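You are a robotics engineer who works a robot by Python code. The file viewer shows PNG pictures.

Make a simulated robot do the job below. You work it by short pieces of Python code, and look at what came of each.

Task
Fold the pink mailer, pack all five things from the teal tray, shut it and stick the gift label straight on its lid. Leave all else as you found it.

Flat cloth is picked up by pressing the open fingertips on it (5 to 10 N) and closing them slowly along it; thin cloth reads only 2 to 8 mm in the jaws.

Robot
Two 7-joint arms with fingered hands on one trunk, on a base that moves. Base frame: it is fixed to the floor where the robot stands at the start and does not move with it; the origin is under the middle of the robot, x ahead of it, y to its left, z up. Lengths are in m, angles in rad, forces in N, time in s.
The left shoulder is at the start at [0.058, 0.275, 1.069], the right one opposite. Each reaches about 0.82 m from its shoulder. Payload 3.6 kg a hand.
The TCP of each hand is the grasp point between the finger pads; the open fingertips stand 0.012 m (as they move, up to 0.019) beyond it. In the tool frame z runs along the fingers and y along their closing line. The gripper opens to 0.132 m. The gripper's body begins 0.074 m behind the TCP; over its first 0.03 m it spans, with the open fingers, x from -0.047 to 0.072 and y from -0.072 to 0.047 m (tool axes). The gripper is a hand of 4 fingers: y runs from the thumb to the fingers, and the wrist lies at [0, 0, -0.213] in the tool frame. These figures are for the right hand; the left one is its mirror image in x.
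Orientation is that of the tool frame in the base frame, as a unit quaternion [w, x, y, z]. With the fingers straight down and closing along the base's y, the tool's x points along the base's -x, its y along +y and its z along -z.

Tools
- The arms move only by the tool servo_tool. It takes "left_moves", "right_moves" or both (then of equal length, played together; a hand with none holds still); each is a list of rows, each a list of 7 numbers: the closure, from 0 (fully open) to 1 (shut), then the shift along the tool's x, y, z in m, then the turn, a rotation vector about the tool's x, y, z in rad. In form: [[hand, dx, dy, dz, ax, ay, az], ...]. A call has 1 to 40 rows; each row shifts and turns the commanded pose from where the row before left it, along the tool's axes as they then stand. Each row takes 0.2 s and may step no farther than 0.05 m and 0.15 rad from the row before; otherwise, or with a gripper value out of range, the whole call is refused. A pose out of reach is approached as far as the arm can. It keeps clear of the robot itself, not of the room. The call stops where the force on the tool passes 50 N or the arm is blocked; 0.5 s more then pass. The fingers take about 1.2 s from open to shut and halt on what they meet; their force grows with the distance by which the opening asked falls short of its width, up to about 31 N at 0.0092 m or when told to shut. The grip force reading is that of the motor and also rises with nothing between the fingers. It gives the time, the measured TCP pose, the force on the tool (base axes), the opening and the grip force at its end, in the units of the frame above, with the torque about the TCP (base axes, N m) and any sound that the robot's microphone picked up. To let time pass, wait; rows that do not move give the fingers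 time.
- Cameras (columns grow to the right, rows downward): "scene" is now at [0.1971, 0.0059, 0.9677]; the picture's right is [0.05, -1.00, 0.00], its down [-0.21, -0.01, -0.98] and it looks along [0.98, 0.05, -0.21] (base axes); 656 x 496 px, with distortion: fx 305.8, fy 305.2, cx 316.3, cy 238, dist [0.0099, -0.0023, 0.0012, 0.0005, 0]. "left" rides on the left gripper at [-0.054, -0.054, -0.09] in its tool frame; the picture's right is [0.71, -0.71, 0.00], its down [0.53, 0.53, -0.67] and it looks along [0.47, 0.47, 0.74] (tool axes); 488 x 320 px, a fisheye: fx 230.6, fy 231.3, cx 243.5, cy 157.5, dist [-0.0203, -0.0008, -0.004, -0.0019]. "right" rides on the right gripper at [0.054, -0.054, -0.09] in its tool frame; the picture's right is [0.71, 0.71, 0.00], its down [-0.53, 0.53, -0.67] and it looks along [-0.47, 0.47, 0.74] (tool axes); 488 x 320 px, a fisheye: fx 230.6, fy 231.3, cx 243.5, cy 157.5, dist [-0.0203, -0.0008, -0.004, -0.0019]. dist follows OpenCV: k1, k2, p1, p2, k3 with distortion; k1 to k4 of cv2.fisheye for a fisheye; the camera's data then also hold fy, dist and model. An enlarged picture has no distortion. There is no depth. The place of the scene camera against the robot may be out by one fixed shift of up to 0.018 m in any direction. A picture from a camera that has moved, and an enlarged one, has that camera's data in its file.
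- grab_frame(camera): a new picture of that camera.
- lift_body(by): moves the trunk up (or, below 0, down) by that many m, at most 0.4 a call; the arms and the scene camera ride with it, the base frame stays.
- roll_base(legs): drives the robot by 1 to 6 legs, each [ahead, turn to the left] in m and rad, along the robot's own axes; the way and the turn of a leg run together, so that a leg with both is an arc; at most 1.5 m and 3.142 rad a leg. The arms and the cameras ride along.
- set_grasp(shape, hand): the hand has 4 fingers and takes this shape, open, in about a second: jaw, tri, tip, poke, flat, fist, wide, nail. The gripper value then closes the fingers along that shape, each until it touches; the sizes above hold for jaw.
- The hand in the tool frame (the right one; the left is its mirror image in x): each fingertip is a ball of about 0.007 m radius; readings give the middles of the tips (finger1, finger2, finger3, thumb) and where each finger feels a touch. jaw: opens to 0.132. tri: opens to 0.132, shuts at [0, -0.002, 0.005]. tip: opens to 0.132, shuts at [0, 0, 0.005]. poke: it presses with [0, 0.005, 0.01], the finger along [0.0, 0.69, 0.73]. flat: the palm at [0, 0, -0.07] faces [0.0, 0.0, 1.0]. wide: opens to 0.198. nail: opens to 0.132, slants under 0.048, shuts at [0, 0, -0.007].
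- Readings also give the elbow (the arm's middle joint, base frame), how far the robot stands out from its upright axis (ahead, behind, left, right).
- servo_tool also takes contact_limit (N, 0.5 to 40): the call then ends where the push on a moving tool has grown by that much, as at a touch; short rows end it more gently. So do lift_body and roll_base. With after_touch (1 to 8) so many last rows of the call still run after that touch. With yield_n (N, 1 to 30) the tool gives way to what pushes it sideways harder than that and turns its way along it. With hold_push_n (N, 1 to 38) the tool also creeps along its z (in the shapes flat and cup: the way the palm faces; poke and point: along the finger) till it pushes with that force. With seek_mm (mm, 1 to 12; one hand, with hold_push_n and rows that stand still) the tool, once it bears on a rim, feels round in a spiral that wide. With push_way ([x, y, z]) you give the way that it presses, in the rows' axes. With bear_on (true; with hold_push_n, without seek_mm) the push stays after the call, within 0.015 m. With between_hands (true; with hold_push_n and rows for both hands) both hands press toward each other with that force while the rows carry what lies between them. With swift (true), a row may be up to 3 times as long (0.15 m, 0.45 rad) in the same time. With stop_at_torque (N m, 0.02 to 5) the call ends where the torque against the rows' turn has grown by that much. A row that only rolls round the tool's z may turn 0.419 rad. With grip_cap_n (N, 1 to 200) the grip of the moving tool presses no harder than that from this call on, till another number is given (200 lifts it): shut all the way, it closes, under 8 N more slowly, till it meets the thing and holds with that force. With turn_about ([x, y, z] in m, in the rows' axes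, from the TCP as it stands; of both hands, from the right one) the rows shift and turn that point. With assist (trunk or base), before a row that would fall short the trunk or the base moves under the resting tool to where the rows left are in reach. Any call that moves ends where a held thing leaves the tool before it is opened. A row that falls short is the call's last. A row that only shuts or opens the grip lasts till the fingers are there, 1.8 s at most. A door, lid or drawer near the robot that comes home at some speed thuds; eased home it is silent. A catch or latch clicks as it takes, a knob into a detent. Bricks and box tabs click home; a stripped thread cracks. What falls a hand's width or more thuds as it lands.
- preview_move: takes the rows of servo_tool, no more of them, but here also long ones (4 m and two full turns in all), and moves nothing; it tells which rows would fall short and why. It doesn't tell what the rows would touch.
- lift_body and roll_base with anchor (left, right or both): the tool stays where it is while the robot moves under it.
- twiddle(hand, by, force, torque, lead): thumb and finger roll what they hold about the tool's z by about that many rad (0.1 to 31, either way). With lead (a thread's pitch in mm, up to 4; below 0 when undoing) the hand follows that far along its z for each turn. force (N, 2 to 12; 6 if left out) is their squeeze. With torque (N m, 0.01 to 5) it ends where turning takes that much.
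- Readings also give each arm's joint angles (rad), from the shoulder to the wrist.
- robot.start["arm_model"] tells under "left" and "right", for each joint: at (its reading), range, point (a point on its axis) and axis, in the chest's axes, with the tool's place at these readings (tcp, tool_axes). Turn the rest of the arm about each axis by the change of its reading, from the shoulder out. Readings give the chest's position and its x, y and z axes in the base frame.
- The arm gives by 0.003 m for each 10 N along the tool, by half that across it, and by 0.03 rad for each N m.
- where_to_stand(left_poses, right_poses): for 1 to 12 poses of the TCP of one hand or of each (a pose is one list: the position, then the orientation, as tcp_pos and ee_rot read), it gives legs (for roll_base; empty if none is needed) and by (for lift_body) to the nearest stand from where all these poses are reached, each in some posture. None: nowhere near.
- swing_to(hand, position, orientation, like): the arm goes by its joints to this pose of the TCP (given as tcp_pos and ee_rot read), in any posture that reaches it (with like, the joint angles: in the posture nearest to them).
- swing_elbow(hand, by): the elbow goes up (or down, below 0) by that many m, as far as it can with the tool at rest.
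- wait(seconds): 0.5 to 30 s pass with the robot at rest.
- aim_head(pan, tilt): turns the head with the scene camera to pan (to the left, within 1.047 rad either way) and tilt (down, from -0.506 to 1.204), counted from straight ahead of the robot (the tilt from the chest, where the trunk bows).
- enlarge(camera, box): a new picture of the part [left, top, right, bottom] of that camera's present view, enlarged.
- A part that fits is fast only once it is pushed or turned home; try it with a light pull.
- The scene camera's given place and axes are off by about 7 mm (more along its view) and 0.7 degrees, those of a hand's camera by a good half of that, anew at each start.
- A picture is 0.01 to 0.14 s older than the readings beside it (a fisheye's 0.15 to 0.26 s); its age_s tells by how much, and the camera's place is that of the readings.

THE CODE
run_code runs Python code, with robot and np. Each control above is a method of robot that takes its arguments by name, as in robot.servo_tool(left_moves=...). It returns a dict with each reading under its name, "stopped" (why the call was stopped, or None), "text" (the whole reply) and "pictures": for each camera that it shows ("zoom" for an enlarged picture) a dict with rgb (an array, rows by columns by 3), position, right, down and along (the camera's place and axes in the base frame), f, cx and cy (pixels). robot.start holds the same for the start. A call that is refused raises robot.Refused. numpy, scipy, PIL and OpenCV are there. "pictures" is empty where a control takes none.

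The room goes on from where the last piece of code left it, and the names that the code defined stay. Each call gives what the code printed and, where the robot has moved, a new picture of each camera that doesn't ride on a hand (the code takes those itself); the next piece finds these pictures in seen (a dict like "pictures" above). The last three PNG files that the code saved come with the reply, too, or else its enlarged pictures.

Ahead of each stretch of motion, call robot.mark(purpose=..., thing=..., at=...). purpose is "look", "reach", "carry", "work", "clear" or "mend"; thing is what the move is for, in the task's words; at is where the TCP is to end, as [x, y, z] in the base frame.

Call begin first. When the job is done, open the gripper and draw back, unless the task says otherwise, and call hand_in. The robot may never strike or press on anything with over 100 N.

Request:
begin()

```text
The code runs in /workdir/runs/start0.
time: 0.0
left_tcp_pos: [0.4143, 0.2396, 1.0944]
left_ee_rot: [-0.001, 0.0, 1.0, 0.0]
left_ft_force: [-0.9, -0.2, 0.1]
left_torque: [-0.02, 0.0, 0.01]
left_finger_gap: 0.1318
left_finger_force: 0.2
left_shape: jaw
left_fingertips: [[-0.0721, 0.0004, 0.005], [0.0001, 0.073, 0.0048], [0.0733, 0.0001, 0.005], [0.0005, -0.0727, 0.0049]]
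left_joint angles: [1.775, 1.131, -0.92, 1.745, -1.143, 2.011, -0.415]
left_elbow: [0.2841, 0.4607, 1.1766]
right_tcp_pos: [0.459, -0.1534, 1.107]
right_ee_rot: [0.0, 0.0, 1.0, 0.0]
right_ft_force: [-0.7, -0.6, 0.2]
right_torque: [0.0, 0.03, 0.02]
right_finger_gap: 0.1319
right_finger_force: 0.1
right_shape: jaw
right_fingertips: [[0.0713, 0.0001, 0.0053], [0.0, 0.0723, 0.0047], [-0.072, 0.0001, 0.0051], [0.0003, -0.0726, 0.0043]]
right_joint angles: [2.025, 0.897, -1.229, 1.456, -1.114, 1.88, 2.667]
right_elbow: [0.3108, -0.3821, 1.2233]
trunk travel left (down, up): [-0.325, 0.351]
robot x, y, heading: [0.0, -0.0008, 0.005]
stands out: [0.539, 0.25, 0.533, 0.448]
chest position: [0.0163, -0.0004, 1.048]
chest axes: [[0.9969, 0.0, -0.0789], [0.0, 1.0, 0.0], [0.0789, 0.0, 0.9969]]
head pan, tilt: [0.049, 0.208]
at 0 s; pictures: scene
```

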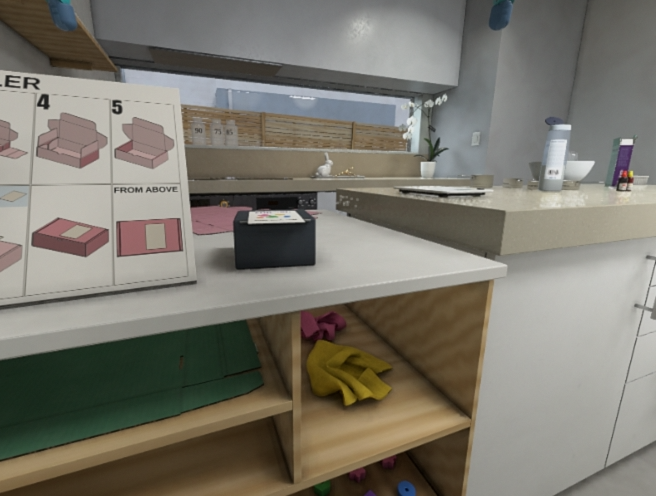

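```python
import pprint
s=robot.start
print(s.keys())
for k,v in s.items():
    if k not in('pictures','text'): print(k, v)
p=s['pictures']['scene']
print({k:v for k,v in p.items() if k!='rgb'})
r=robot.enlarge(camera='scene',box=[0,60,210,310])
r=robot.enlarge(camera='scene',box=[170,170,350,300])
```

```text
dict_keys(['stopped', 'text', 'time', 'left_tcp_pos', 'left_ee_rot', 'left_ft_force', 'left_torque', 'left_finger_gap', 'left_finger_force', 'left_shape', 'left_fingertips', 'left_joint angles', 'left_elbow', 'right_tcp_pos', 'right_ee_rot', 'right_ft_force', 'right_torque', 'right_finger_gap', 'right_finger_force', 'right_shape', 'right_fingertips', 'right_joint angles', 'right_elbow', 'trunk travel left (down, up)', 'robot x, y, heading', 'stands out', 'chest position', 'chest axes', 'head pan, tilt', 'pictures', 'arm_model'])
stopped None
time 0.0
left_tcp_pos [0.4143, 0.2396, 1.0944]
left_ee_rot [-0.001, 0.0, 1.0, 0.0]
left_ft_force [-0.9, -0.2, 0.1]
left_torque [-0.02, 0.0, 0.01]
left_finger_gap 0.1318
left_finger_force 0.2
left_shape jaw
left_fingertips [[-0.0721, 0.0004, 0.005], [0.0001, 0.073, 0.0048], [0.0733, 0.0001, 0.005], [0.0005, -0.0727, 0.0049]]
left_joint angles [1.775, 1.131, -0.92, 1.745, -1.143, 2.011, -0.415]
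left_elbow [0.2841, 0.4607, 1.1766]
right_tcp_pos [0.459, -0.1534, 1.107]
right_ee_rot [0.0, 0.0, 1.0, 0.0]
right_ft_force [-0.7, -0.6, 0.2]
right_torque [0.0, 0.03, 0.02]
right_finger_gap 0.1319
right_finger_force 0.1
right_shape jaw
right_fingertips [[0.0713, 0.0001, 0.0053], [0.0, 0.0723, 0.0047], [-0.072, 0.0001, 0.0051], [0.0003, -0.0726, 0.0043]]
right_joint angles [2.025, 0.897, -1.229, 1.456, -1.114, 1.88, 2.667]
right_elbow [0.3108, -0.3821, 1.2233]
trunk travel left (down, up) [-0.325, 0.351]
robot x, y, heading [0.0, -0.0008, 0.005]
stands out [0.539, 0.25, 0.533, 0.448]
chest position [0.0163, -0.0004, 1.048]
chest axes [[0.9969, 0.0, -0.0789], [0.0, 1.0, 0.0], [0.0789, 0.0, 0.9969]]
head pan, tilt [0.049, 0.208]
arm_model {'left': {'at': [1.77448, 1.1308, -0.92014, 1.74515, -1.14249, 2.01079, -0.41626], 'range': [[-1.15192, 2.96706], [-0.40143, 2.56563], [-2.56563, 2.56563], [0.03491, 2.51327], [-2.86234, 2.86234], [-2.00713, 2.00713], [-3.00197, 3.00197]], 'point': [[0.0188, 0.2146, 0.0014], [0.0385, 0.2754, 0.0246], [0.1003, 0.3377, 0.0572], [0.2576, 0.4619, 0.1487], [0.3094, 0.4011, 0.2032], [0.3742, 0.239, 0.292], [0.3786, 0.239, 0.2372]], 'axis': [[0.0003, -0.9553, -0.2955], [-0.2032, -0.2894, 0.9354], [-0.66, -0.6652, -0.3492], [0.5997, -0.1866, -0.7781], [-0.3311, 0.8274, -0.4536], [0.9118, 0.4043, 0.0721], [-0.0789, 0.0001, 0.9969]], 'slides': [False, False, False, False, False, False, False], 'tcp': [0.391, 0.239, 0.0798], 'tool_axes': [[-0.9969, 0.0, -0.0789], [0.0, 1.0, -0.0001], [0.0789, -0.0001, -0.9969]]}, 'right': {'at': [2.02423, 0.89658, -1.22801, 1.4563, -1.11352, 1.87902, 2.66669], 'range': [[-1.15192, 2.96706], [-0.40143, 2.56563], [-2.56563, 2.56563], [0.03491, 2.51327], [-2.86234, 2.86234], [-2.00713, 2.00713], [-3.00197, 3.00197]], 'point':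 [[0.0188, -0.2146, 0.0014], [0.0369, -0.2741, 0.0291], [0.1065, -0.3143, 0.0771], [0.2783, -0.3818, 0.1973], [0.3366, -0.3192, 0.2422], [0.4171, -0.1533, 0.3082], [0.4215, -0.1533, 0.2534]], 'axis': [[-0.0003, -0.9553, 0.2955], [0.4389, -0.2656, -0.8584], [0.7432, -0.4296, 0.5129], [-0.5831, -0.0399, 0.8114], [0.4109, 0.8471, 0.3369], [-0.8862, 0.4579, -0.0703], [0.0791, 0.0, -0.9969]], 'slides': [False, False, False, False, False, False, False], 'tcp': [0.434, -0.1533, 0.096], 'tool_axes': [[-0.9969, 0.0006, -0.0791], [0.0006, 1.0, 0.0001], [0.0791, 0.0, -0.9969]]}}
{'position': array([0.1971, 0.0059, 0.9677]), 'right': array([ 0.0494, -0.9988,  0.    ]), 'down': array([-0.2069, -0.0102, -0.9783]), 'along': array([ 0.9771,  0.0483, -0.2072]), 'f': 305.8, 'cx': 316.3, 'cy': 238.0, 'fy': 305.2, 'dist': array([ 0.0099, -0.0023,  0.0012,  0.0005,  0.    ]), 'model': 'radial', 'age_s': 0.123}
at 0 s; pictures: 002_zoom.png, 003_zoom.png
```

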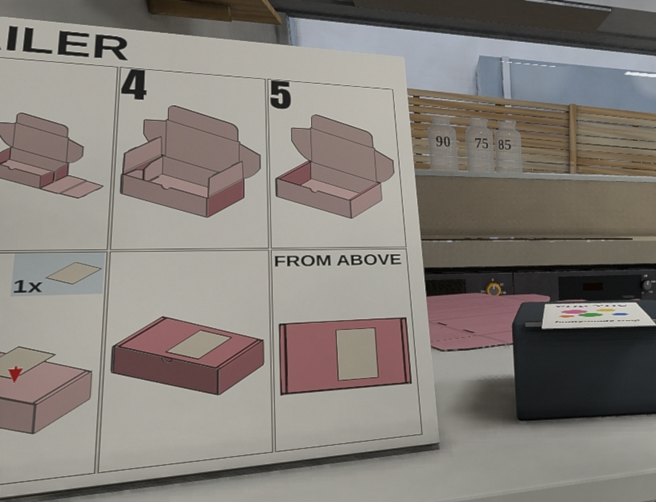

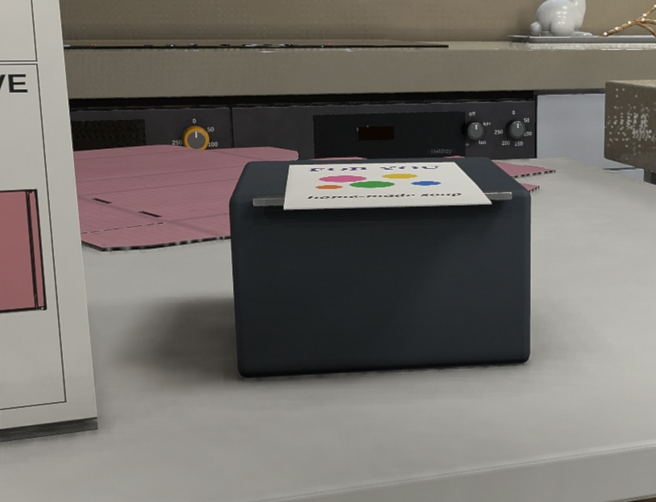

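```python
robot.mark(purpose='look',thing='instruction card and table',at=[0.459,-0.1534,1.107])
r=robot.aim_head(pan=0.65,tilt=0.2)
print(r['text'])
```

```text
time: 1.4
left_tcp_pos: [0.4147, 0.2385, 1.0939]
left_ee_rot: [-0.001, 0.0, 1.0, 0.0]
left_ft_force: [0.1, -0.3, -0.5]
left_torque: [-0.02, 0.04, -0.02]
left_finger_gap: 0.1318
left_finger_force: 0.1
left_shape: jaw
left_fingertips: [[-0.0721, 0.0004, 0.005], [0.0001, 0.073, 0.0048], [0.0733, 0.0001, 0.005], [0.0005, -0.0727, 0.0049]]
left_joint angles: [1.773, 1.131, -0.92, 1.745, -1.143, 2.011, -0.415]
left_elbow: [0.2822, 0.4615, 1.1777]
right_tcp_pos: [0.459, -0.1531, 1.1066]
right_ee_rot: [-0.001, 0.0, 1.0, 0.0]
right_ft_force: [0.3, 0.3, 0.0]
right_torque: [0.02, -0.01, -0.04]
right_finger_gap: 0.1319
right_finger_force: 0.1
right_shape: jaw
right_fingertips: [[0.0713, 0.0001, 0.0053], [0.0, 0.0723, 0.0047], [-0.072, 0.0001, 0.0051], [0.0003, -0.0726, 0.0043]]
right_joint angles: [2.023, 0.895, -1.229, 1.456, -1.114, 1.88, 2.667]
right_elbow: [0.3122, -0.3821, 1.2243]
trunk travel left (down, up): [-0.325, 0.351]
robot x, y, heading: [0.0, -0.0008, 0.005]
stands out: [0.539, 0.25, 0.533, 0.448]
chest position: [0.0163, -0.0004, 1.048]
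chest axes: [[0.9969, 0.0, -0.0789], [0.0, 1.0, 0.0], [0.0789, 0.0, 0.9969]]
head pan, tilt: [0.649, 0.201]
at 1 s; pictures: scene
```

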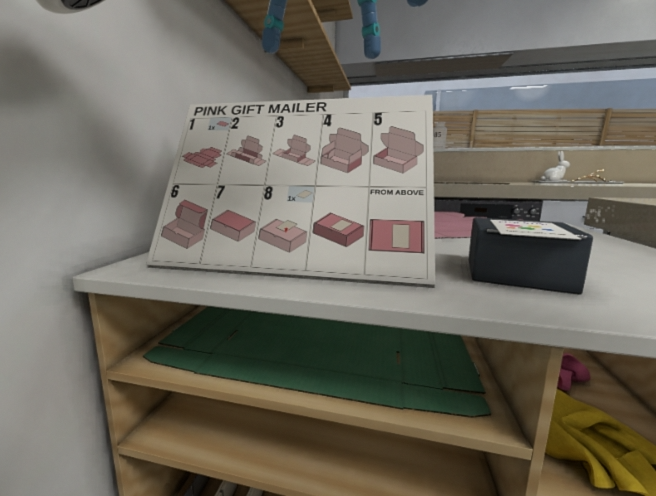

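```python
from PIL import Image
import cv2
def save(name,img,scale=1):
    im=Image.fromarray(np.asarray(img).astype(np.uint8))
    if scale!=1: im=im.resize((int(im.width*scale),int(im.height*scale)),Image.LANCZOS)
    im.save(name)
a=robot.enlarge(camera='scene',box=[170,105,280,188])['pictures']['zoom']['rgb']
b=robot.enlarge(camera='scene',box=[265,105,375,188])['pictures']['zoom']['rgb']
c=robot.enlarge(camera='scene',box=[320,105,430,188])['pictures']['zoom']['rgb']
d=robot.enlarge(camera='scene',box=[150,183,265,270])['pictures']['zoom']['rgb']
e=robot.enlarge(camera='scene',box=[250,183,370,273])['pictures']['zoom']['rgb']
f=robot.enlarge(camera='scene',box=[320,183,440,273])['pictures']['zoom']['rgb']
print(a.shape,b.shape,c.shape,d.shape,e.shape,f.shape)
def hcat(*ims):
    h=max(i.shape[0] for i in ims)
    return np.hstack([np.pad(i,((0,h-i.shape[0]),(0,0),(0,0))) for i in ims])
save('a.png',hcat(a,b)); save('b.png',hcat(c,d)); save('c.png',hcat(e,f))
```

```text
(502, 656, 3) (502, 656, 3) (502, 656, 3) (502, 656, 3) (502, 656, 3) (502, 656, 3)
at 1 s; pictures: a.png, b.png, c.png
```

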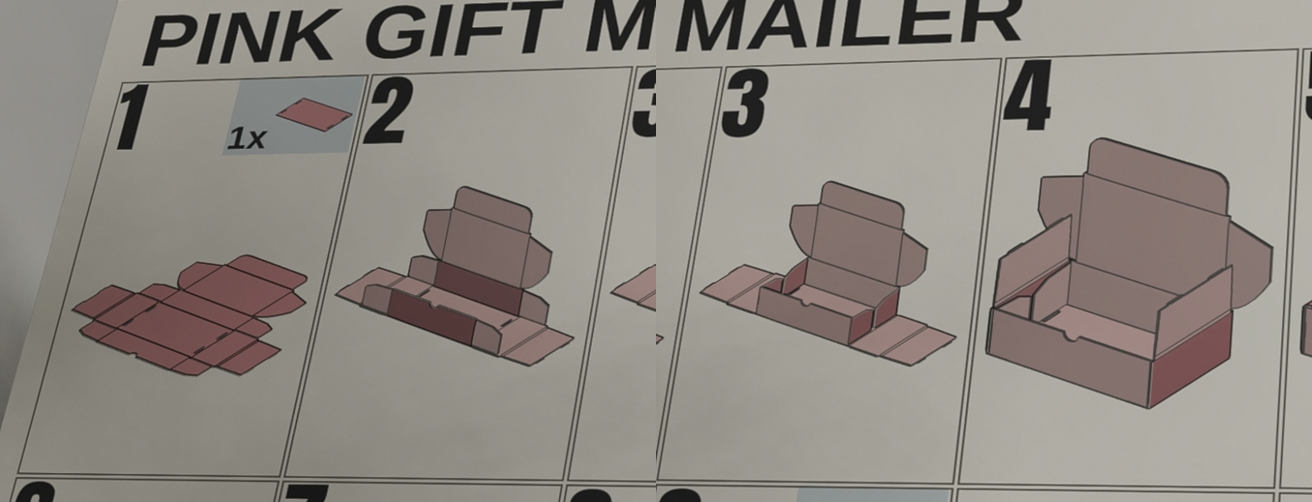

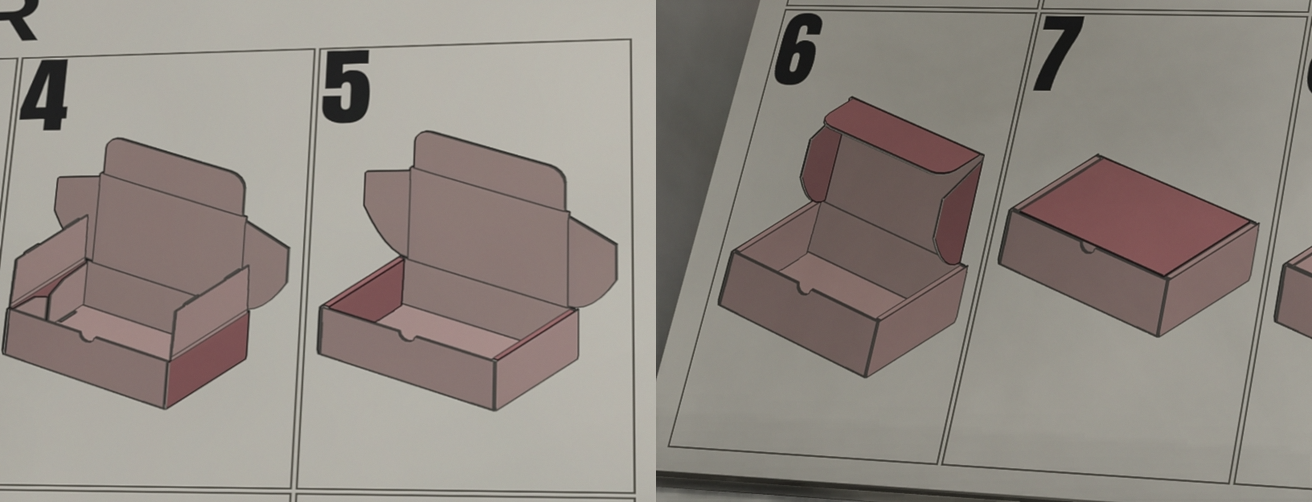

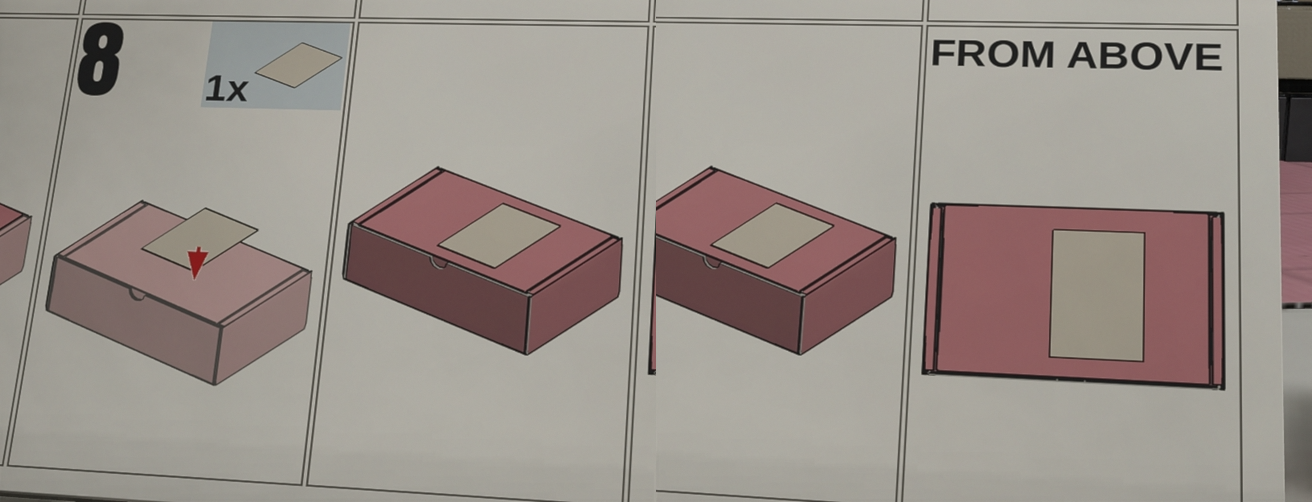

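```python
r=robot.aim_head(pan=0.9,tilt=-0.3)
p=r['pictures']['scene']
print({k:v for k,v in p.items() if k!='rgb'})
```

```text
Traceback (most recent call last):
  File "code4", line 2, in <module>
    p=r['pictures']['scene']
      ~~~~~~~~~~~~~^^^^^^^^^
KeyError: 'scene'
at 3 s; pictures: scene
```

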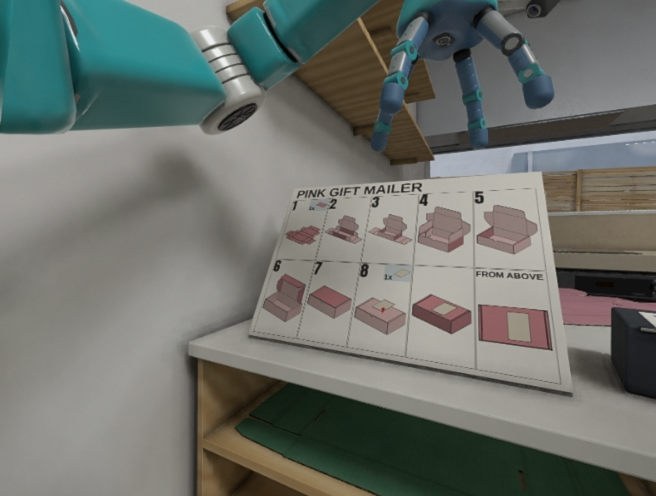

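```python
from scipy.spatial.transform import Rotation as Rot
def cam(p): return {k:(np.array(v) if k in('position','right','down','along','dist') else v) for k,v in p.items()}
def ray(p,u,v):
    fx=p['f']; fy=p.get('fy',fx)
    K=np.array([[fx,0,p['cx']],[0,fy,p['cy']],[0,0,1.]])
    d=p.get('dist',None)
    pt=np.array([[[u,v]]],float)
    if d is None: n=np.array([(u-p['cx'])/fx,(v-p['cy'])/fy])
    elif p.get('model')=='fisheye': n=cv2.fisheye.undistortPoints(pt,K,np.array(d,float).reshape(4,1))[0,0]
    else: n=cv2.undistortPoints(pt,K,np.array(d,float))[0,0]
    w=n[0]*np.array(p['right'])+n[1]*np.array(p['down'])+np.array(p['along'])
    return np.array(p['position']),w/np.linalg.norm(w)
def onz(p,u,v,z):
    o,w=ray(p,u,v); return o+w*(z-o[2])/w[2]
def proj(p,X):
    X=np.atleast_2d(np.array(X,float))-np.array(p['position'])
    R=np.array([p['right'],p['down'],p['along']])
    Xc=X@R.T
    fx=p['f']; fy=p.get('fy',fx)
    K=np.array([[fx,0,p['cx']],[0,fy,p['cy']],[0,0,1.]])
    d=p.get('dist',None)
    if d is None: return np.c_[fx*Xc[:,0]/Xc[:,2]+p['cx'],fy*Xc[:,1]/Xc[:,2]+p['cy']]
    if p.get('model')=='fisheye':
        r=np.hypot(Xc[:,0],Xc[:,1]); th=np.arctan2(r,Xc[:,2]); k=d
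        td=th*(1+k[0]*th**2+k[1]*th**4+k[2]*th**6+k[3]*th**8)
        s=td/np.maximum(r,1e-9)
        return np.c_[fx*Xc[:,0]*s+p['cx'],fy*Xc[:,1]*s+p['cy']]
    return cv2.projectPoints(Xc.reshape(-1,1,3),np.zeros(3),np.zeros(3),K,np.array(d,float))[0].reshape(-1,2)
def tri(*obs):
    A=np.zeros((3,3));b=np.zeros(3);rs=[]
    for p,u,v in obs:
        o,w=ray(p,u,v); M=np.eye(3)-np.outer(w,w); A+=M; b+=M@o; rs.append((o,M))
    X=np.linalg.solve(A,b)
    return X,[round(float(np.linalg.norm(M@(X-o))),4) for o,M in rs]
np.set_printoptions(precision=4,suppress=True,linewidth=150)
P0=robot.start['pictures']['scene']
P1=seen['scene']
print({k:v for k,v in P1.items() if k!='rgb'})
robot.mark(purpose='look',thing='table top with mailer and tray',at=[0.459,-0.1534,1.257])
r=robot.lift_body(by=0.15)
print(r['text'])
```

```text
{'position': array([0.1507, 0.0909, 0.9924]), 'right': array([ 0.7828, -0.6223, -0.0008]), 'down': array([-0.0005,  0.0005, -1.    ]), 'along': array([0.6223, 0.7828, 0.0001]), 'f': 305.8, 'cx': 316.3, 'cy': 238.0, 'fy': 305.2, 'dist': array([ 0.0099, -0.0023,  0.0012,  0.0005,  0.    ]), 'model': 'radial', 'age_s': 0.117}
time: 4.9
left_tcp_pos: [0.4148, 0.2381, 1.2419]
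left_ee_rot: [-0.002, 0.0, 1.0, 0.0]
left_ft_force: [0.7, -0.3, -0.8]
left_torque: [0.03, 0.04, -0.02]
left_finger_gap: 0.1318
left_finger_force: 0.2
left_shape: jaw
left_fingertips: [[-0.0721, 0.0004, 0.005], [0.0001, 0.073, 0.0048], [0.0733, 0.0001, 0.005], [0.0005, -0.0727, 0.0049]]
left_joint angles: [1.709, 1.087, -0.932, 1.693, -1.176, 2.011, -0.457]
left_elbow: [0.2749, 0.4551, 1.3267]
right_tcp_pos: [0.4593, -0.1533, 1.2572]
right_ee_rot: [-0.001, 0.0, 1.0, 0.0]
right_ft_force: [0.3, -0.6, -0.1]
right_torque: [0.01, -0.02, -0.02]
right_finger_gap: 0.1319
right_finger_force: 0.0
right_shape: jaw
right_fingertips: [[0.0713, 0.0001, 0.0053], [0.0, 0.0723, 0.0047], [-0.072, 0.0001, 0.0051], [0.0003, -0.0726, 0.0043]]
right_joint angles: [1.951, 0.853, -1.229, 1.393, -1.138, 1.883, 2.623]
right_elbow: [0.3016, -0.3746, 1.3698]
trunk travel left (down, up): [-0.475, 0.201]
robot x, y, heading: [0.0, -0.0008, 0.005]
stands out: [0.539, 0.25, 0.529, 0.441]
chest position: [0.0045, -0.0002, 1.1981]
chest axes: [[0.9999, 0.0, -0.0161], [0.0, 1.0, -0.0001], [0.0161, 0.0001, 0.9999]]
head pan, tilt: [0.899, 0.0]
at 5 s; pictures: scene
```

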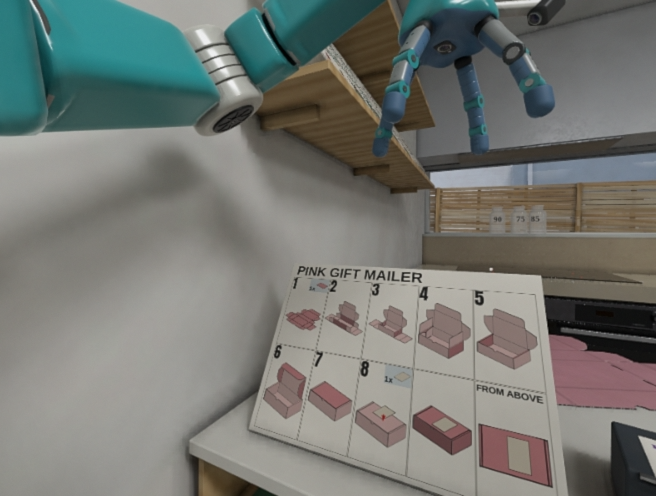

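```python
P2=seen['scene']
print({k:v for k,v in P2.items() if k!='rgb'})
print('table corner',tri((P1,188,343),(P2,190,441)))
print('card TL',tri((P1,293,186),(P2,294,265)))
print('card TR',tri((P1,542,172),(P2,541,276)))
print('card BL',tri((P1,249,334),(P2,250,428)))
print('shelf far',tri((P1,434,160),(P2,435,187)))
print('shelf near wall',tri((P1,226,7),(P2,240,78)))
```

```text
{'position': array([0.1492, 0.0909, 1.1468]), 'right': array([ 0.7828, -0.6223, -0.001 ]), 'down': array([-0.0008,  0.0006, -1.    ]), 'along': array([ 0.6223,  0.7828, -0.0001]), 'f': 305.8, 'cx': 316.3, 'cy': 238.0, 'fy': 305.2, 'dist': array([ 0.0099, -0.0023,  0.0012,  0.0005,  0.    ]), 'model': 'radial', 'age_s': 0.091}
table corner (array([0.2937, 0.5939, 0.8274]), [0.0009, 0.0009])
card TL (array([0.4861, 0.5852, 1.094 ]), [0.0003, 0.0003])
card TR (array([0.6942, 0.2399, 1.0902]), [0.0009, 0.0009])
card BL (array([0.3776, 0.5541, 0.8345]), [0.0002, 0.0002])
shelf far (array([1.7572, 1.0344, 1.4362]), [0.0023, 0.0023])
shelf near wall (array([0.4194, 0.7166, 1.4899]), [0.0141, 0.0141])
at 5 s; pictures: none, as the robot has not moved
```

```python
r=robot.aim_head(pan=0.1,tilt=0.35)
```

```text
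at 6 s; pictures: scene
```

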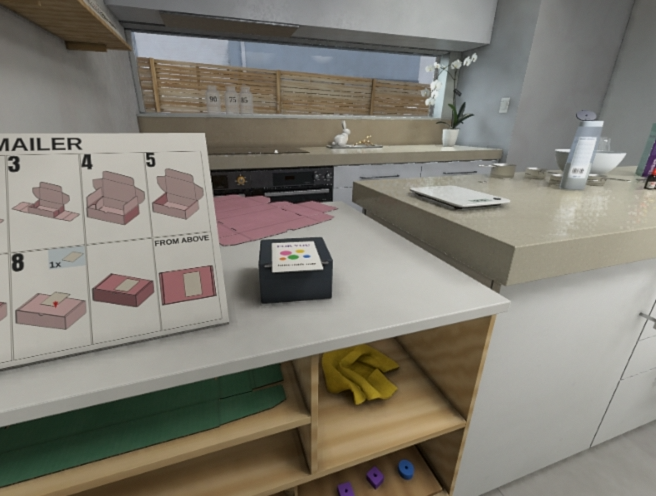

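```python
P3=seen['scene']
print({k:v for k,v in P3.items() if k!='rgb'})
print('table near right corner',tri((P0,507,266),(P3,510,301)))
print('disp bottom L',tri((P0,236,269),(P3,262,304)))
for n,(u,v) in dict(nr=(510,301),fr=(352,202),bl1=(222,246),bl2=(335,218),bl3=(337,208),bl4=(215,197),dispL=(262,304),dispR=(331,298),cardBR=(229,323)).items():
    print(n,onz(P3,u,v,0.83))
print('island corner',tri((P0,505,213),(P3,514,249)))
print('island far corner',tri((P0,336,190),(P3,353,182)))
r=robot.enlarge(camera='scene',box=[200,170,400,320])
```

```text
{'position': array([0.1937, 0.0115, 1.1055]), 'right': array([ 0.0981, -0.9952, -0.0001]), 'down': array([-0.342 , -0.0336, -0.9391]), 'along': array([ 0.9346,  0.0921, -0.3436]), 'f': 305.8, 'cx': 316.3, 'cy': 238.0, 'fy': 305.2, 'dist': array([ 0.0099, -0.0023,  0.0012,  0.0005,  0.    ]), 'model': 'radial', 'age_s': 0.116}
table near right corner (array([ 0.683 , -0.2751,  0.8223]), [0.0003, 0.0003])
disp bottom L (array([0.6164, 0.143 , 0.8316]), [0.0004, 0.0004])
nr [ 0.6698 -0.267   0.83  ]
fr [ 1.3609 -0.0123  0.83  ]
bl1 [0.864  0.3094 0.83  ]
bl2 [1.1343 0.0442 0.83  ]
bl3 [1.2625 0.0422 0.83  ]
bl4 [1.3955 0.5517 0.83  ]
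dispL [0.619  0.1433 0.83  ]
dispR [0.6488 0.0312 0.83  ]
cardBR [0.5636 0.1785 0.83  ]
island corner (array([ 0.725 , -0.2849,  0.9023]), [0.0002, 0.0002])
island far corner (array([ 1.3679, -0.0119,  0.9062]), [0.0012, 0.0012])
at 6 s; pictures: 018_zoom.png
```

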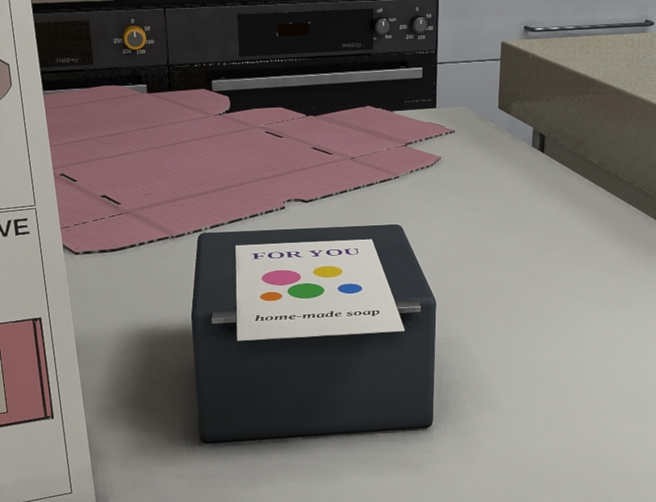

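```python
R1=robot.grab_frame(camera='right')['pictures']['right']
L1=robot.grab_frame(camera='left')['pictures']['left']
print({k:v for k,v in R1.items() if k!='rgb'})
save('a.png',R1['rgb'],2); save('b.png',L1['rgb'],2)
```

```text
{'position': array([ 0.4054, -0.2079,  1.347 ]), 'right': array([-0.7057,  0.7085,  0.0008]), 'down': array([0.5275, 0.5248, 0.668 ]), 'along': array([ 0.4729,  0.4719, -0.7441]), 'f': 230.6, 'cx': 243.5, 'cy': 157.5, 'fy': 231.3, 'dist': array([-0.0203, -0.0008, -0.004 , -0.0019]), 'model': 'fisheye', 'age_s': 0.221}
at 6 s; pictures: a.png, b.png
```

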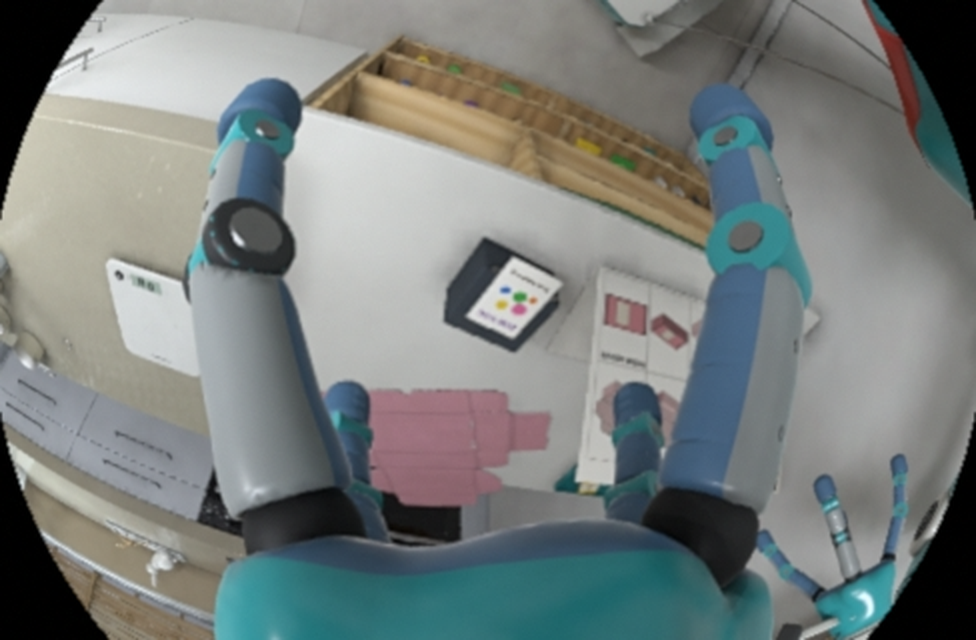

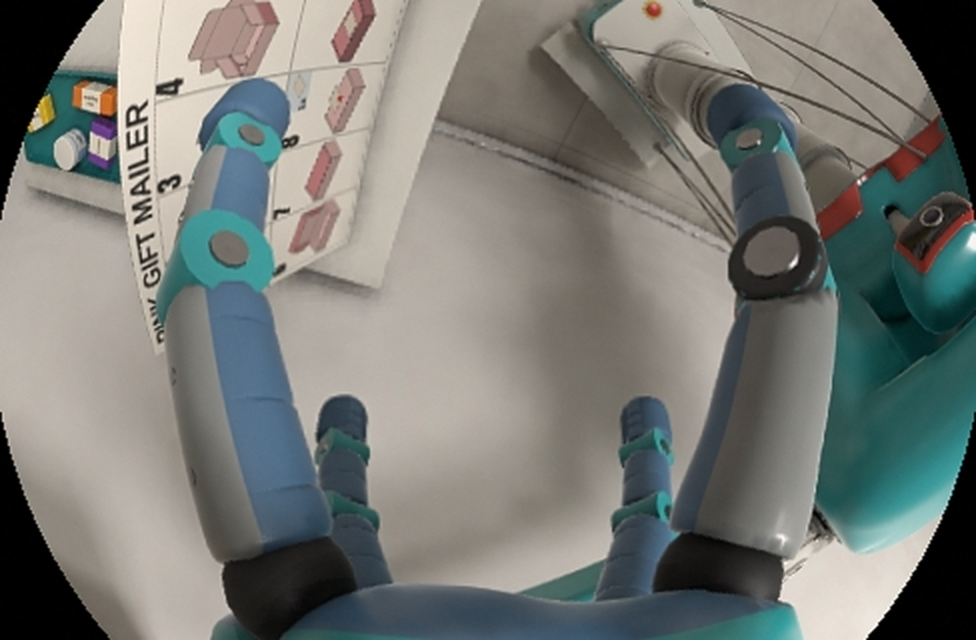

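```python
Z1=robot.enlarge(camera='right',box=[160,170,330,280])['pictures']['zoom']
Z2=robot.enlarge(camera='left',box=[0,10,110,130])['pictures']['zoom']
print({k:v for k,v in Z1.items() if k!='rgb'})
def topview(p,x0,x1,y0,y1,z,res=0.002,frame=None):
    # picture: up=+x, left=+y
    xs=np.arange(x1,x0,-res); ys=np.arange(y1,y0,-res)
    X,Y=np.meshgrid(xs,ys,indexing='ij')
    pts=np.c_[X.ravel(),Y.ravel(),np.full(X.size,z)]
    if frame is not None: pts=frame(pts)
    uv=proj(p,pts).astype(np.float32)
    back=((pts-np.array(p['position']))@np.array(p['along']))<=(0.0 if p.get('model')!='fisheye' else -0.1)
    uv[back]=-10
    return cv2.remap(p['rgb'],uv[:,0].reshape(X.shape),uv[:,1].reshape(X.shape),cv2.INTER_CUBIC)
def grid(img,x0,x1,y0,y1,res,step=0.1):
    img=img.copy()
    for x in np.arange(np.ceil(x0/step)*step,x1,step):
        r=int(round((x1-x)/res)); cv2.line(img,(0,r),(img.shape[1],r),(0,255,255),1); cv2.putText(img,'%.2f'%x,(2,r-2),0,0.4,(255,255,0),1)
    for y in np.arange(np.ceil(y0/step)*step,y1,step):
        c=int(round((y1-y)/res)); cv2.line(img,(c,0),(c,img.shape[0]),(0,255,255),1); cv2.putText(img,'%.2f'%y,(c+2,12),0,0.4,(255,255,0),1)
    return img
ims=[grid(topview(p,0.2,1.7,-0.4,1.1,0.828,0.0025),0.2,1.7,-0.4,1.1,0.0025,0.2) for p in (R1,P3,L1)]
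save('a.png',Z1['rgb']);save('b.png',Z2['rgb']);save('c.png',hcat(*ims))
```

```text
{'position': array([ 0.4054, -0.2079,  1.347 ]), 'right': array([-0.7057,  0.7085,  0.0008]), 'down': array([0.5275, 0.5248, 0.668 ]), 'along': array([ 0.4729,  0.4719, -0.7441]), 'f': 560.5, 'cx': 238.9, 'cy': 52.9, 'age_s': 0.221}
at 6 s; pictures: a.png, b.png, c.png
```

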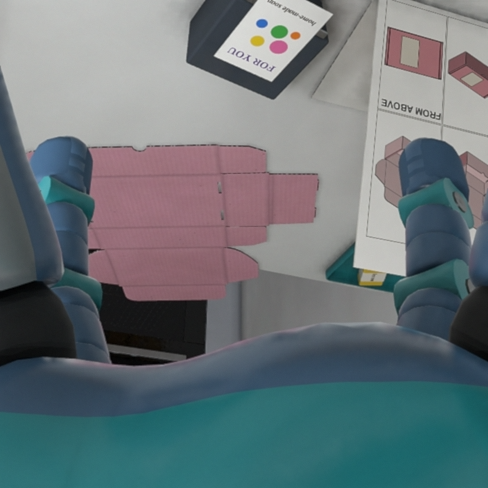

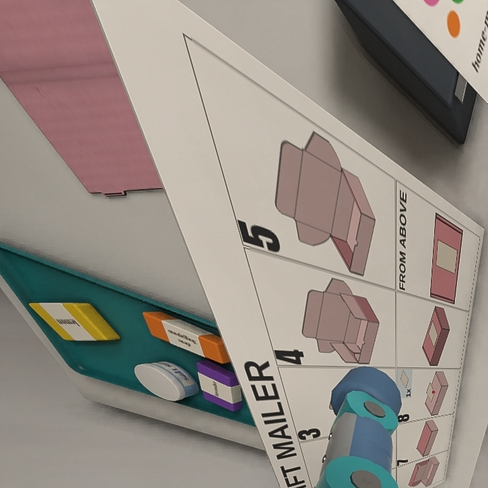

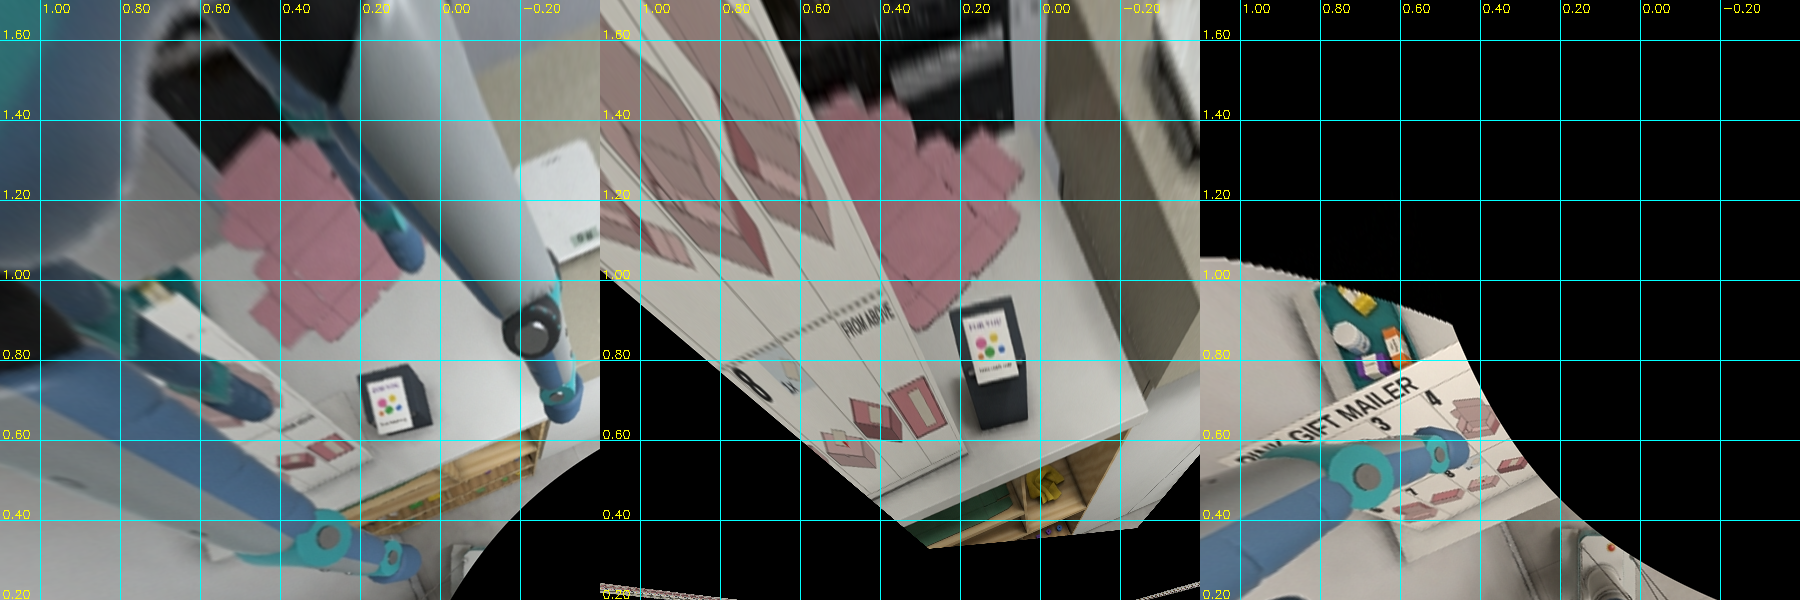

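```python
robot.mark(purpose='look',thing='way round the island to the mailer',at=[0.459,-0.1534,1.257])
r=robot.aim_head(pan=-0.95,tilt=0.3)
```

```text
at 8 s; pictures: scene
```

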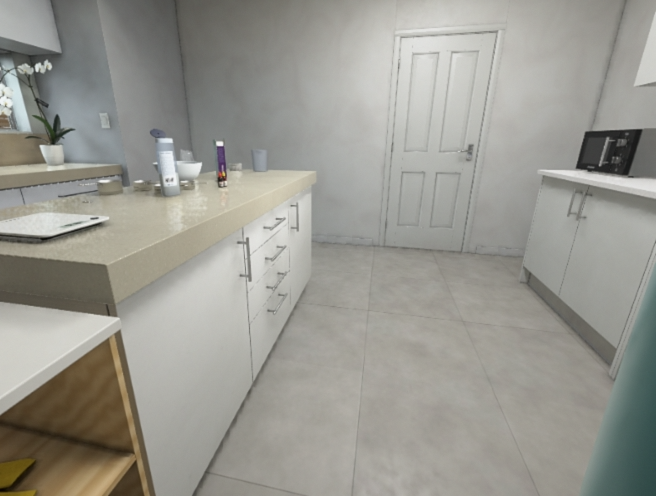

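```python
P4=seen['scene']
NL=np.array([0.2937,0.5939]); 
def toT(P,ang=np.radians(23)):
    d=np.array(P[:2])-NL; return np.array([d@[np.cos(ang),np.sin(ang)],d@[-np.sin(ang),np.cos(ang)],P[2]])
for n,(u,v,z) in dict(isl_near=(108,266,0.905),isl_end=(316,171,0.905),isl_bot_end=(310,279,0.08),wall1=(312,241,0),wall2=(384,246,0),wall3=(464,252,0),wall4=(520,257,0),cab1=(520,281,0),cab2=(613,378,0),cabtop=(538,171,0.9),tablecorner=(120,319,0.828),islfar=(0,209,0.905),islfar2=(130,186,0.905),counter=(122,166,0.905),counter2=(0,176,0.905)).items():
    X=onz(P4,u,v,z); print(n,X,toT(X))
for n,(u,v,z) in dict(counterL=(210,157,0.905),counterR=(502,150,0.905),islfarL=(353,182,0.905),islnear=(514,249,0.905),islfar3=(490,175,0.905)).items():
    X=onz(P3,u,v,z); print(n,X,toT(X))
print(tri((P0,330,184),(P3,332,154)))
print('rabbit',tri((P0,327,153),(P3,345,121)))
print('pot',tri((P0,428,177),(P3,451,145)),tri((P4,53,164),(P3,451,145)))
save('a.png',P4['rgb'],2)
```

```text
isl_near [ 0.7333 -0.2888  0.905 ] [ 0.0597 -0.9843  0.905 ]
isl_end [ 1.5644 -2.0685  0.905 ] [ 0.1294 -2.9472  0.905 ]
isl_bot_end [ 1.4821 -1.8732  0.08  ] [ 0.1299 -2.7353  0.08  ]
wall1 [ 2.2046 -2.8777  0.    ] [ 0.4025 -3.9423  0.    ]
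wall2 [ 1.4349 -3.2057  0.    ] [-0.4342 -3.9435  0.    ]
wall3 [ 0.6621 -3.5204  0.    ] [-1.2684 -3.9312  0.    ]
wall4 [ 0.17   -3.6938  0.    ] [-1.7892 -3.8985  0.    ]
cab1 [ 0.1311 -3.0188  0.    ] [-1.5613 -3.2619  0.    ]
cab2 [-0.3145 -1.9691  0.    ] [-1.5613 -2.1216  0.    ]
cabtop [ 0.1679 -3.1466  0.9   ] [-1.5774 -3.394   0.9   ]
tablecorner [ 0.6778 -0.2716  0.828 ] [ 0.0154 -0.9467  0.828 ]
islfar [ 1.5578 -0.2961  0.905 ] [ 0.8158 -1.3131  0.905 ]
islfar2 [ 1.8079 -0.8078  0.905 ] [ 0.8461 -1.8819  0.905 ]
counter [ 3.348  -1.4288  0.905 ] [ 2.0212 -3.0553  0.905 ]
counter2 [ 2.9995 -0.5464  0.905 ] [ 2.0452 -2.1069  0.905 ]
counterL [2.301  0.9612 0.905 ] [ 1.9912 -0.4462  0.905 ]
counterR [ 3.1763 -1.3538  0.905 ] [ 1.8924 -2.9191  0.905 ]
islfarL [ 1.375  -0.0132  0.905 ] [ 0.7582 -0.9814  0.905 ]
islnear [ 0.718  -0.2808  0.905 ] [ 0.0488 -0.971   0.905 ]
islfar3 [ 1.611  -0.6088  0.905 ] [ 0.7426 -1.6218  0.905 ]
(array([1.7113, 0.0496, 0.9487]), [0.0478, 0.0478])
rabbit (array([3.0631, 0.0468, 1.1487]), [0.004, 0.004])
pot (array([ 3.4092, -0.9753,  0.9325]), [0.0083, 0.0083]) (array([ 2.519 , -0.7085,  0.9861]), [0.0049, 0.0049])
at 8 s; pictures: a.png
```

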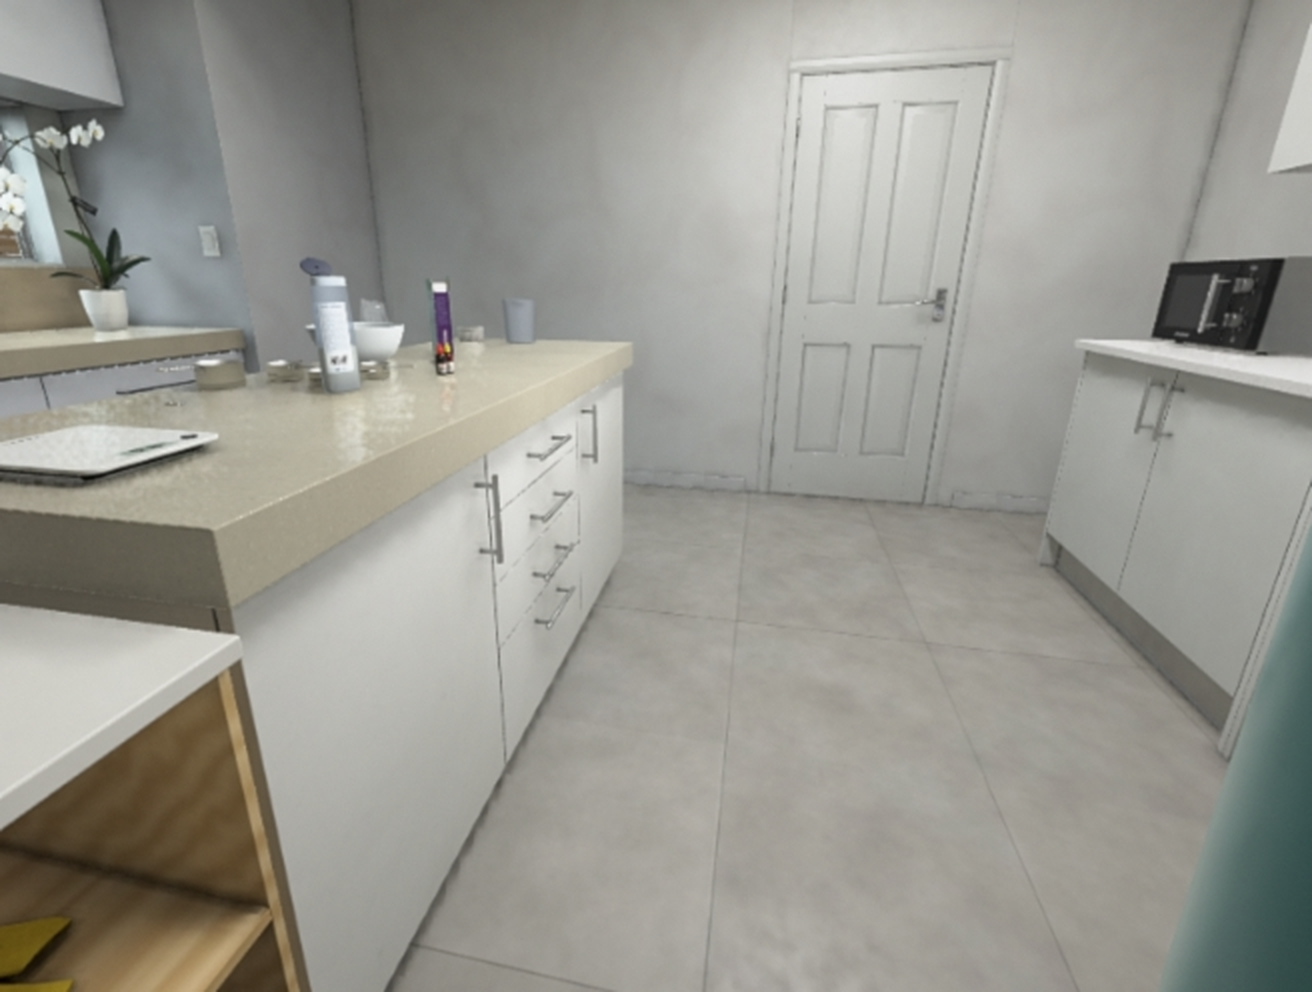

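```python
ANG=np.radians(23)
def fromT(a,l,z=0): 
    return np.array([*(NL+a*np.array([np.cos(ANG),np.sin(ANG)])+l*np.array([-np.sin(ANG),np.cos(ANG)])),z])
def base(r):
    x,y,h=r['robot x, y, heading']; t=toT([x,y,0]); return np.array([t[0],t[1],np.degrees(h-ANG)])
robot.mark(purpose='reach',thing='pink mailer (drive round the island)',at=list(fromT(-0.35,-3.2,1.257)))
r=robot.aim_head(pan=0.5,tilt=0.35)
r=robot.roll_base(legs=[[0,-1.174],[1.15,0],[1.15,0]])
print(r['stopped'],r['robot x, y, heading'],base(r))
```

```text
None [0.824, -2.1178, -1.2] [ -0.5714  -2.7033 -91.7549]
at 25 s; pictures: scene
```

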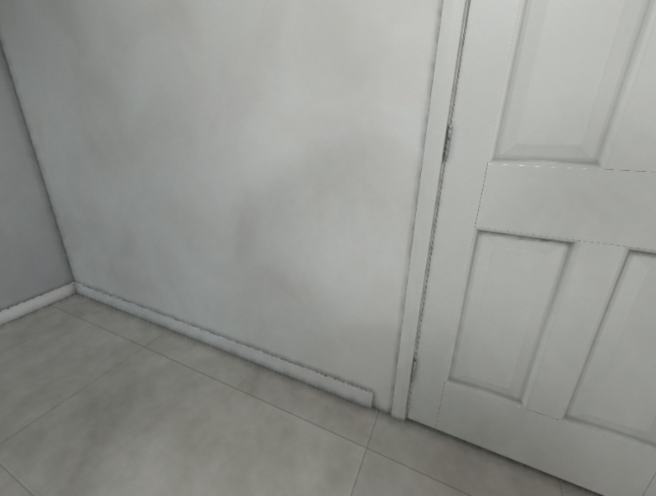

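```python
P5=seen['scene']
for n,(u,v,z) in dict(corner=(76,293,0),w=(371,407,0),w2=(0,324,0),w3=(200,342,0)).items():
    X=onz(P5,u,v,z); print(n,X,toT(X))
L2=robot.grab_frame(camera='left')['pictures']['left']
save('a.png',L2['rgb'],2)
print(L2['position'],toT(L2['position']))
```

```text
corner [ 3.4726 -2.2023  0.    ] [ 1.8336 -3.816   0.    ]
w [ 1.526  -3.0579  0.    ] [-0.2925 -3.843   0.    ]
w2 [ 3.324  -1.8315  0.    ] [ 1.8417 -3.4166  0.    ]
w3 [ 2.3927 -2.6672  0.    ] [ 0.6579 -3.822   0.    ]
[ 1.1668 -2.4878  1.3352] [-0.4004 -3.1779  1.3352]
at 25 s; pictures: a.png
```

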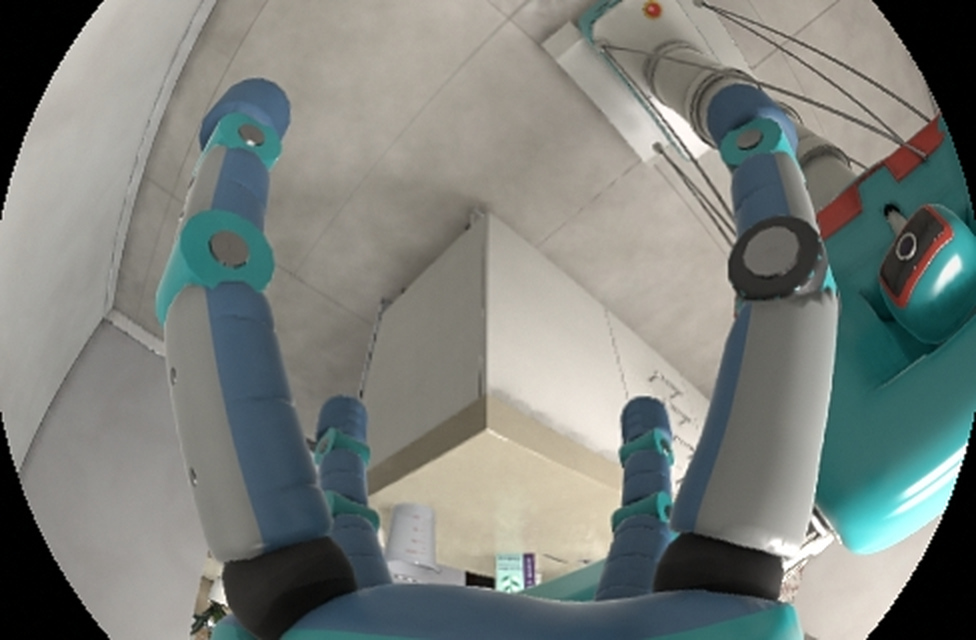

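```python
for n,(u,v,z) in dict(top=(487,428,0.905),top2=(372,492,0.905),bot=(480,210,0.0),bot2=(385,302,0.0),wall=(106,315,0.05),wall2=(213,0,0.05),base1=(541,46,0.03),base2=(648,164,0.03)).items():
    X=onz(L2,u/2,v/2,z); print(n,X,toT(X))
for n,(u,v,z) in dict(base1=(541,46,0.03),base2=(648,164,0.03),base3=(578,20,0.2)).items():
    print(n,onz(L1,u/2,v/2,z))
```

```text
top [ 1.4256 -1.9045  0.905 ] [ 0.0657 -2.7421  0.905 ]
top2 [ 1.7593 -1.766   0.905 ] [ 0.427 -2.745  0.905]
bot [ 1.4867 -1.8207  0.    ] [ 0.1547 -2.6887  0.    ]
bot2 [ 1.9863 -1.6108  0.    ] [ 0.6965 -2.6908  0.    ]
wall [ 3.3935 -2.2147  0.05  ] [ 1.7559 -3.7965  0.05  ]
wall2 [ 1.8621 -2.8683  0.05  ] [ 0.0909 -3.7998  0.05  ]
base1 [ 1.1076 -2.2534  0.03  ] [-0.3633 -2.939   0.03  ]
base2 [ 0.9214 -1.7889  0.03  ] [-0.3532 -2.4387  0.03  ]
base1 [0.2306 0.2141 0.03  ]
base2 [-0.2691  0.207   0.03  ]
base3 [0.2528 0.0985 0.2   ]
at 25 s; pictures: none, as the robot has not moved
```

```python
robot.mark(purpose='reach',thing='pink mailer (drive round the island)',at=list(fromT(1.1,-3.35,1.257)))
r=robot.roll_base(legs=[[0.5*1.601,1.601],[0.72,0]])
print(r['stopped'],r['robot x, y, heading'],base(r))
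L3=robot.grab_frame(camera='left')['pictures']['left']
R3=robot.grab_frame(camera='right')['pictures']['right']
save('a.png',L3['rgb'],2);save('b.png',R3['rgb'],2)
```

```text
None [2.162, -2.1814, 0.352] [ 0.6354 -3.2847 -2.8319]
at 33 s; pictures: scene, a.png, b.png
```

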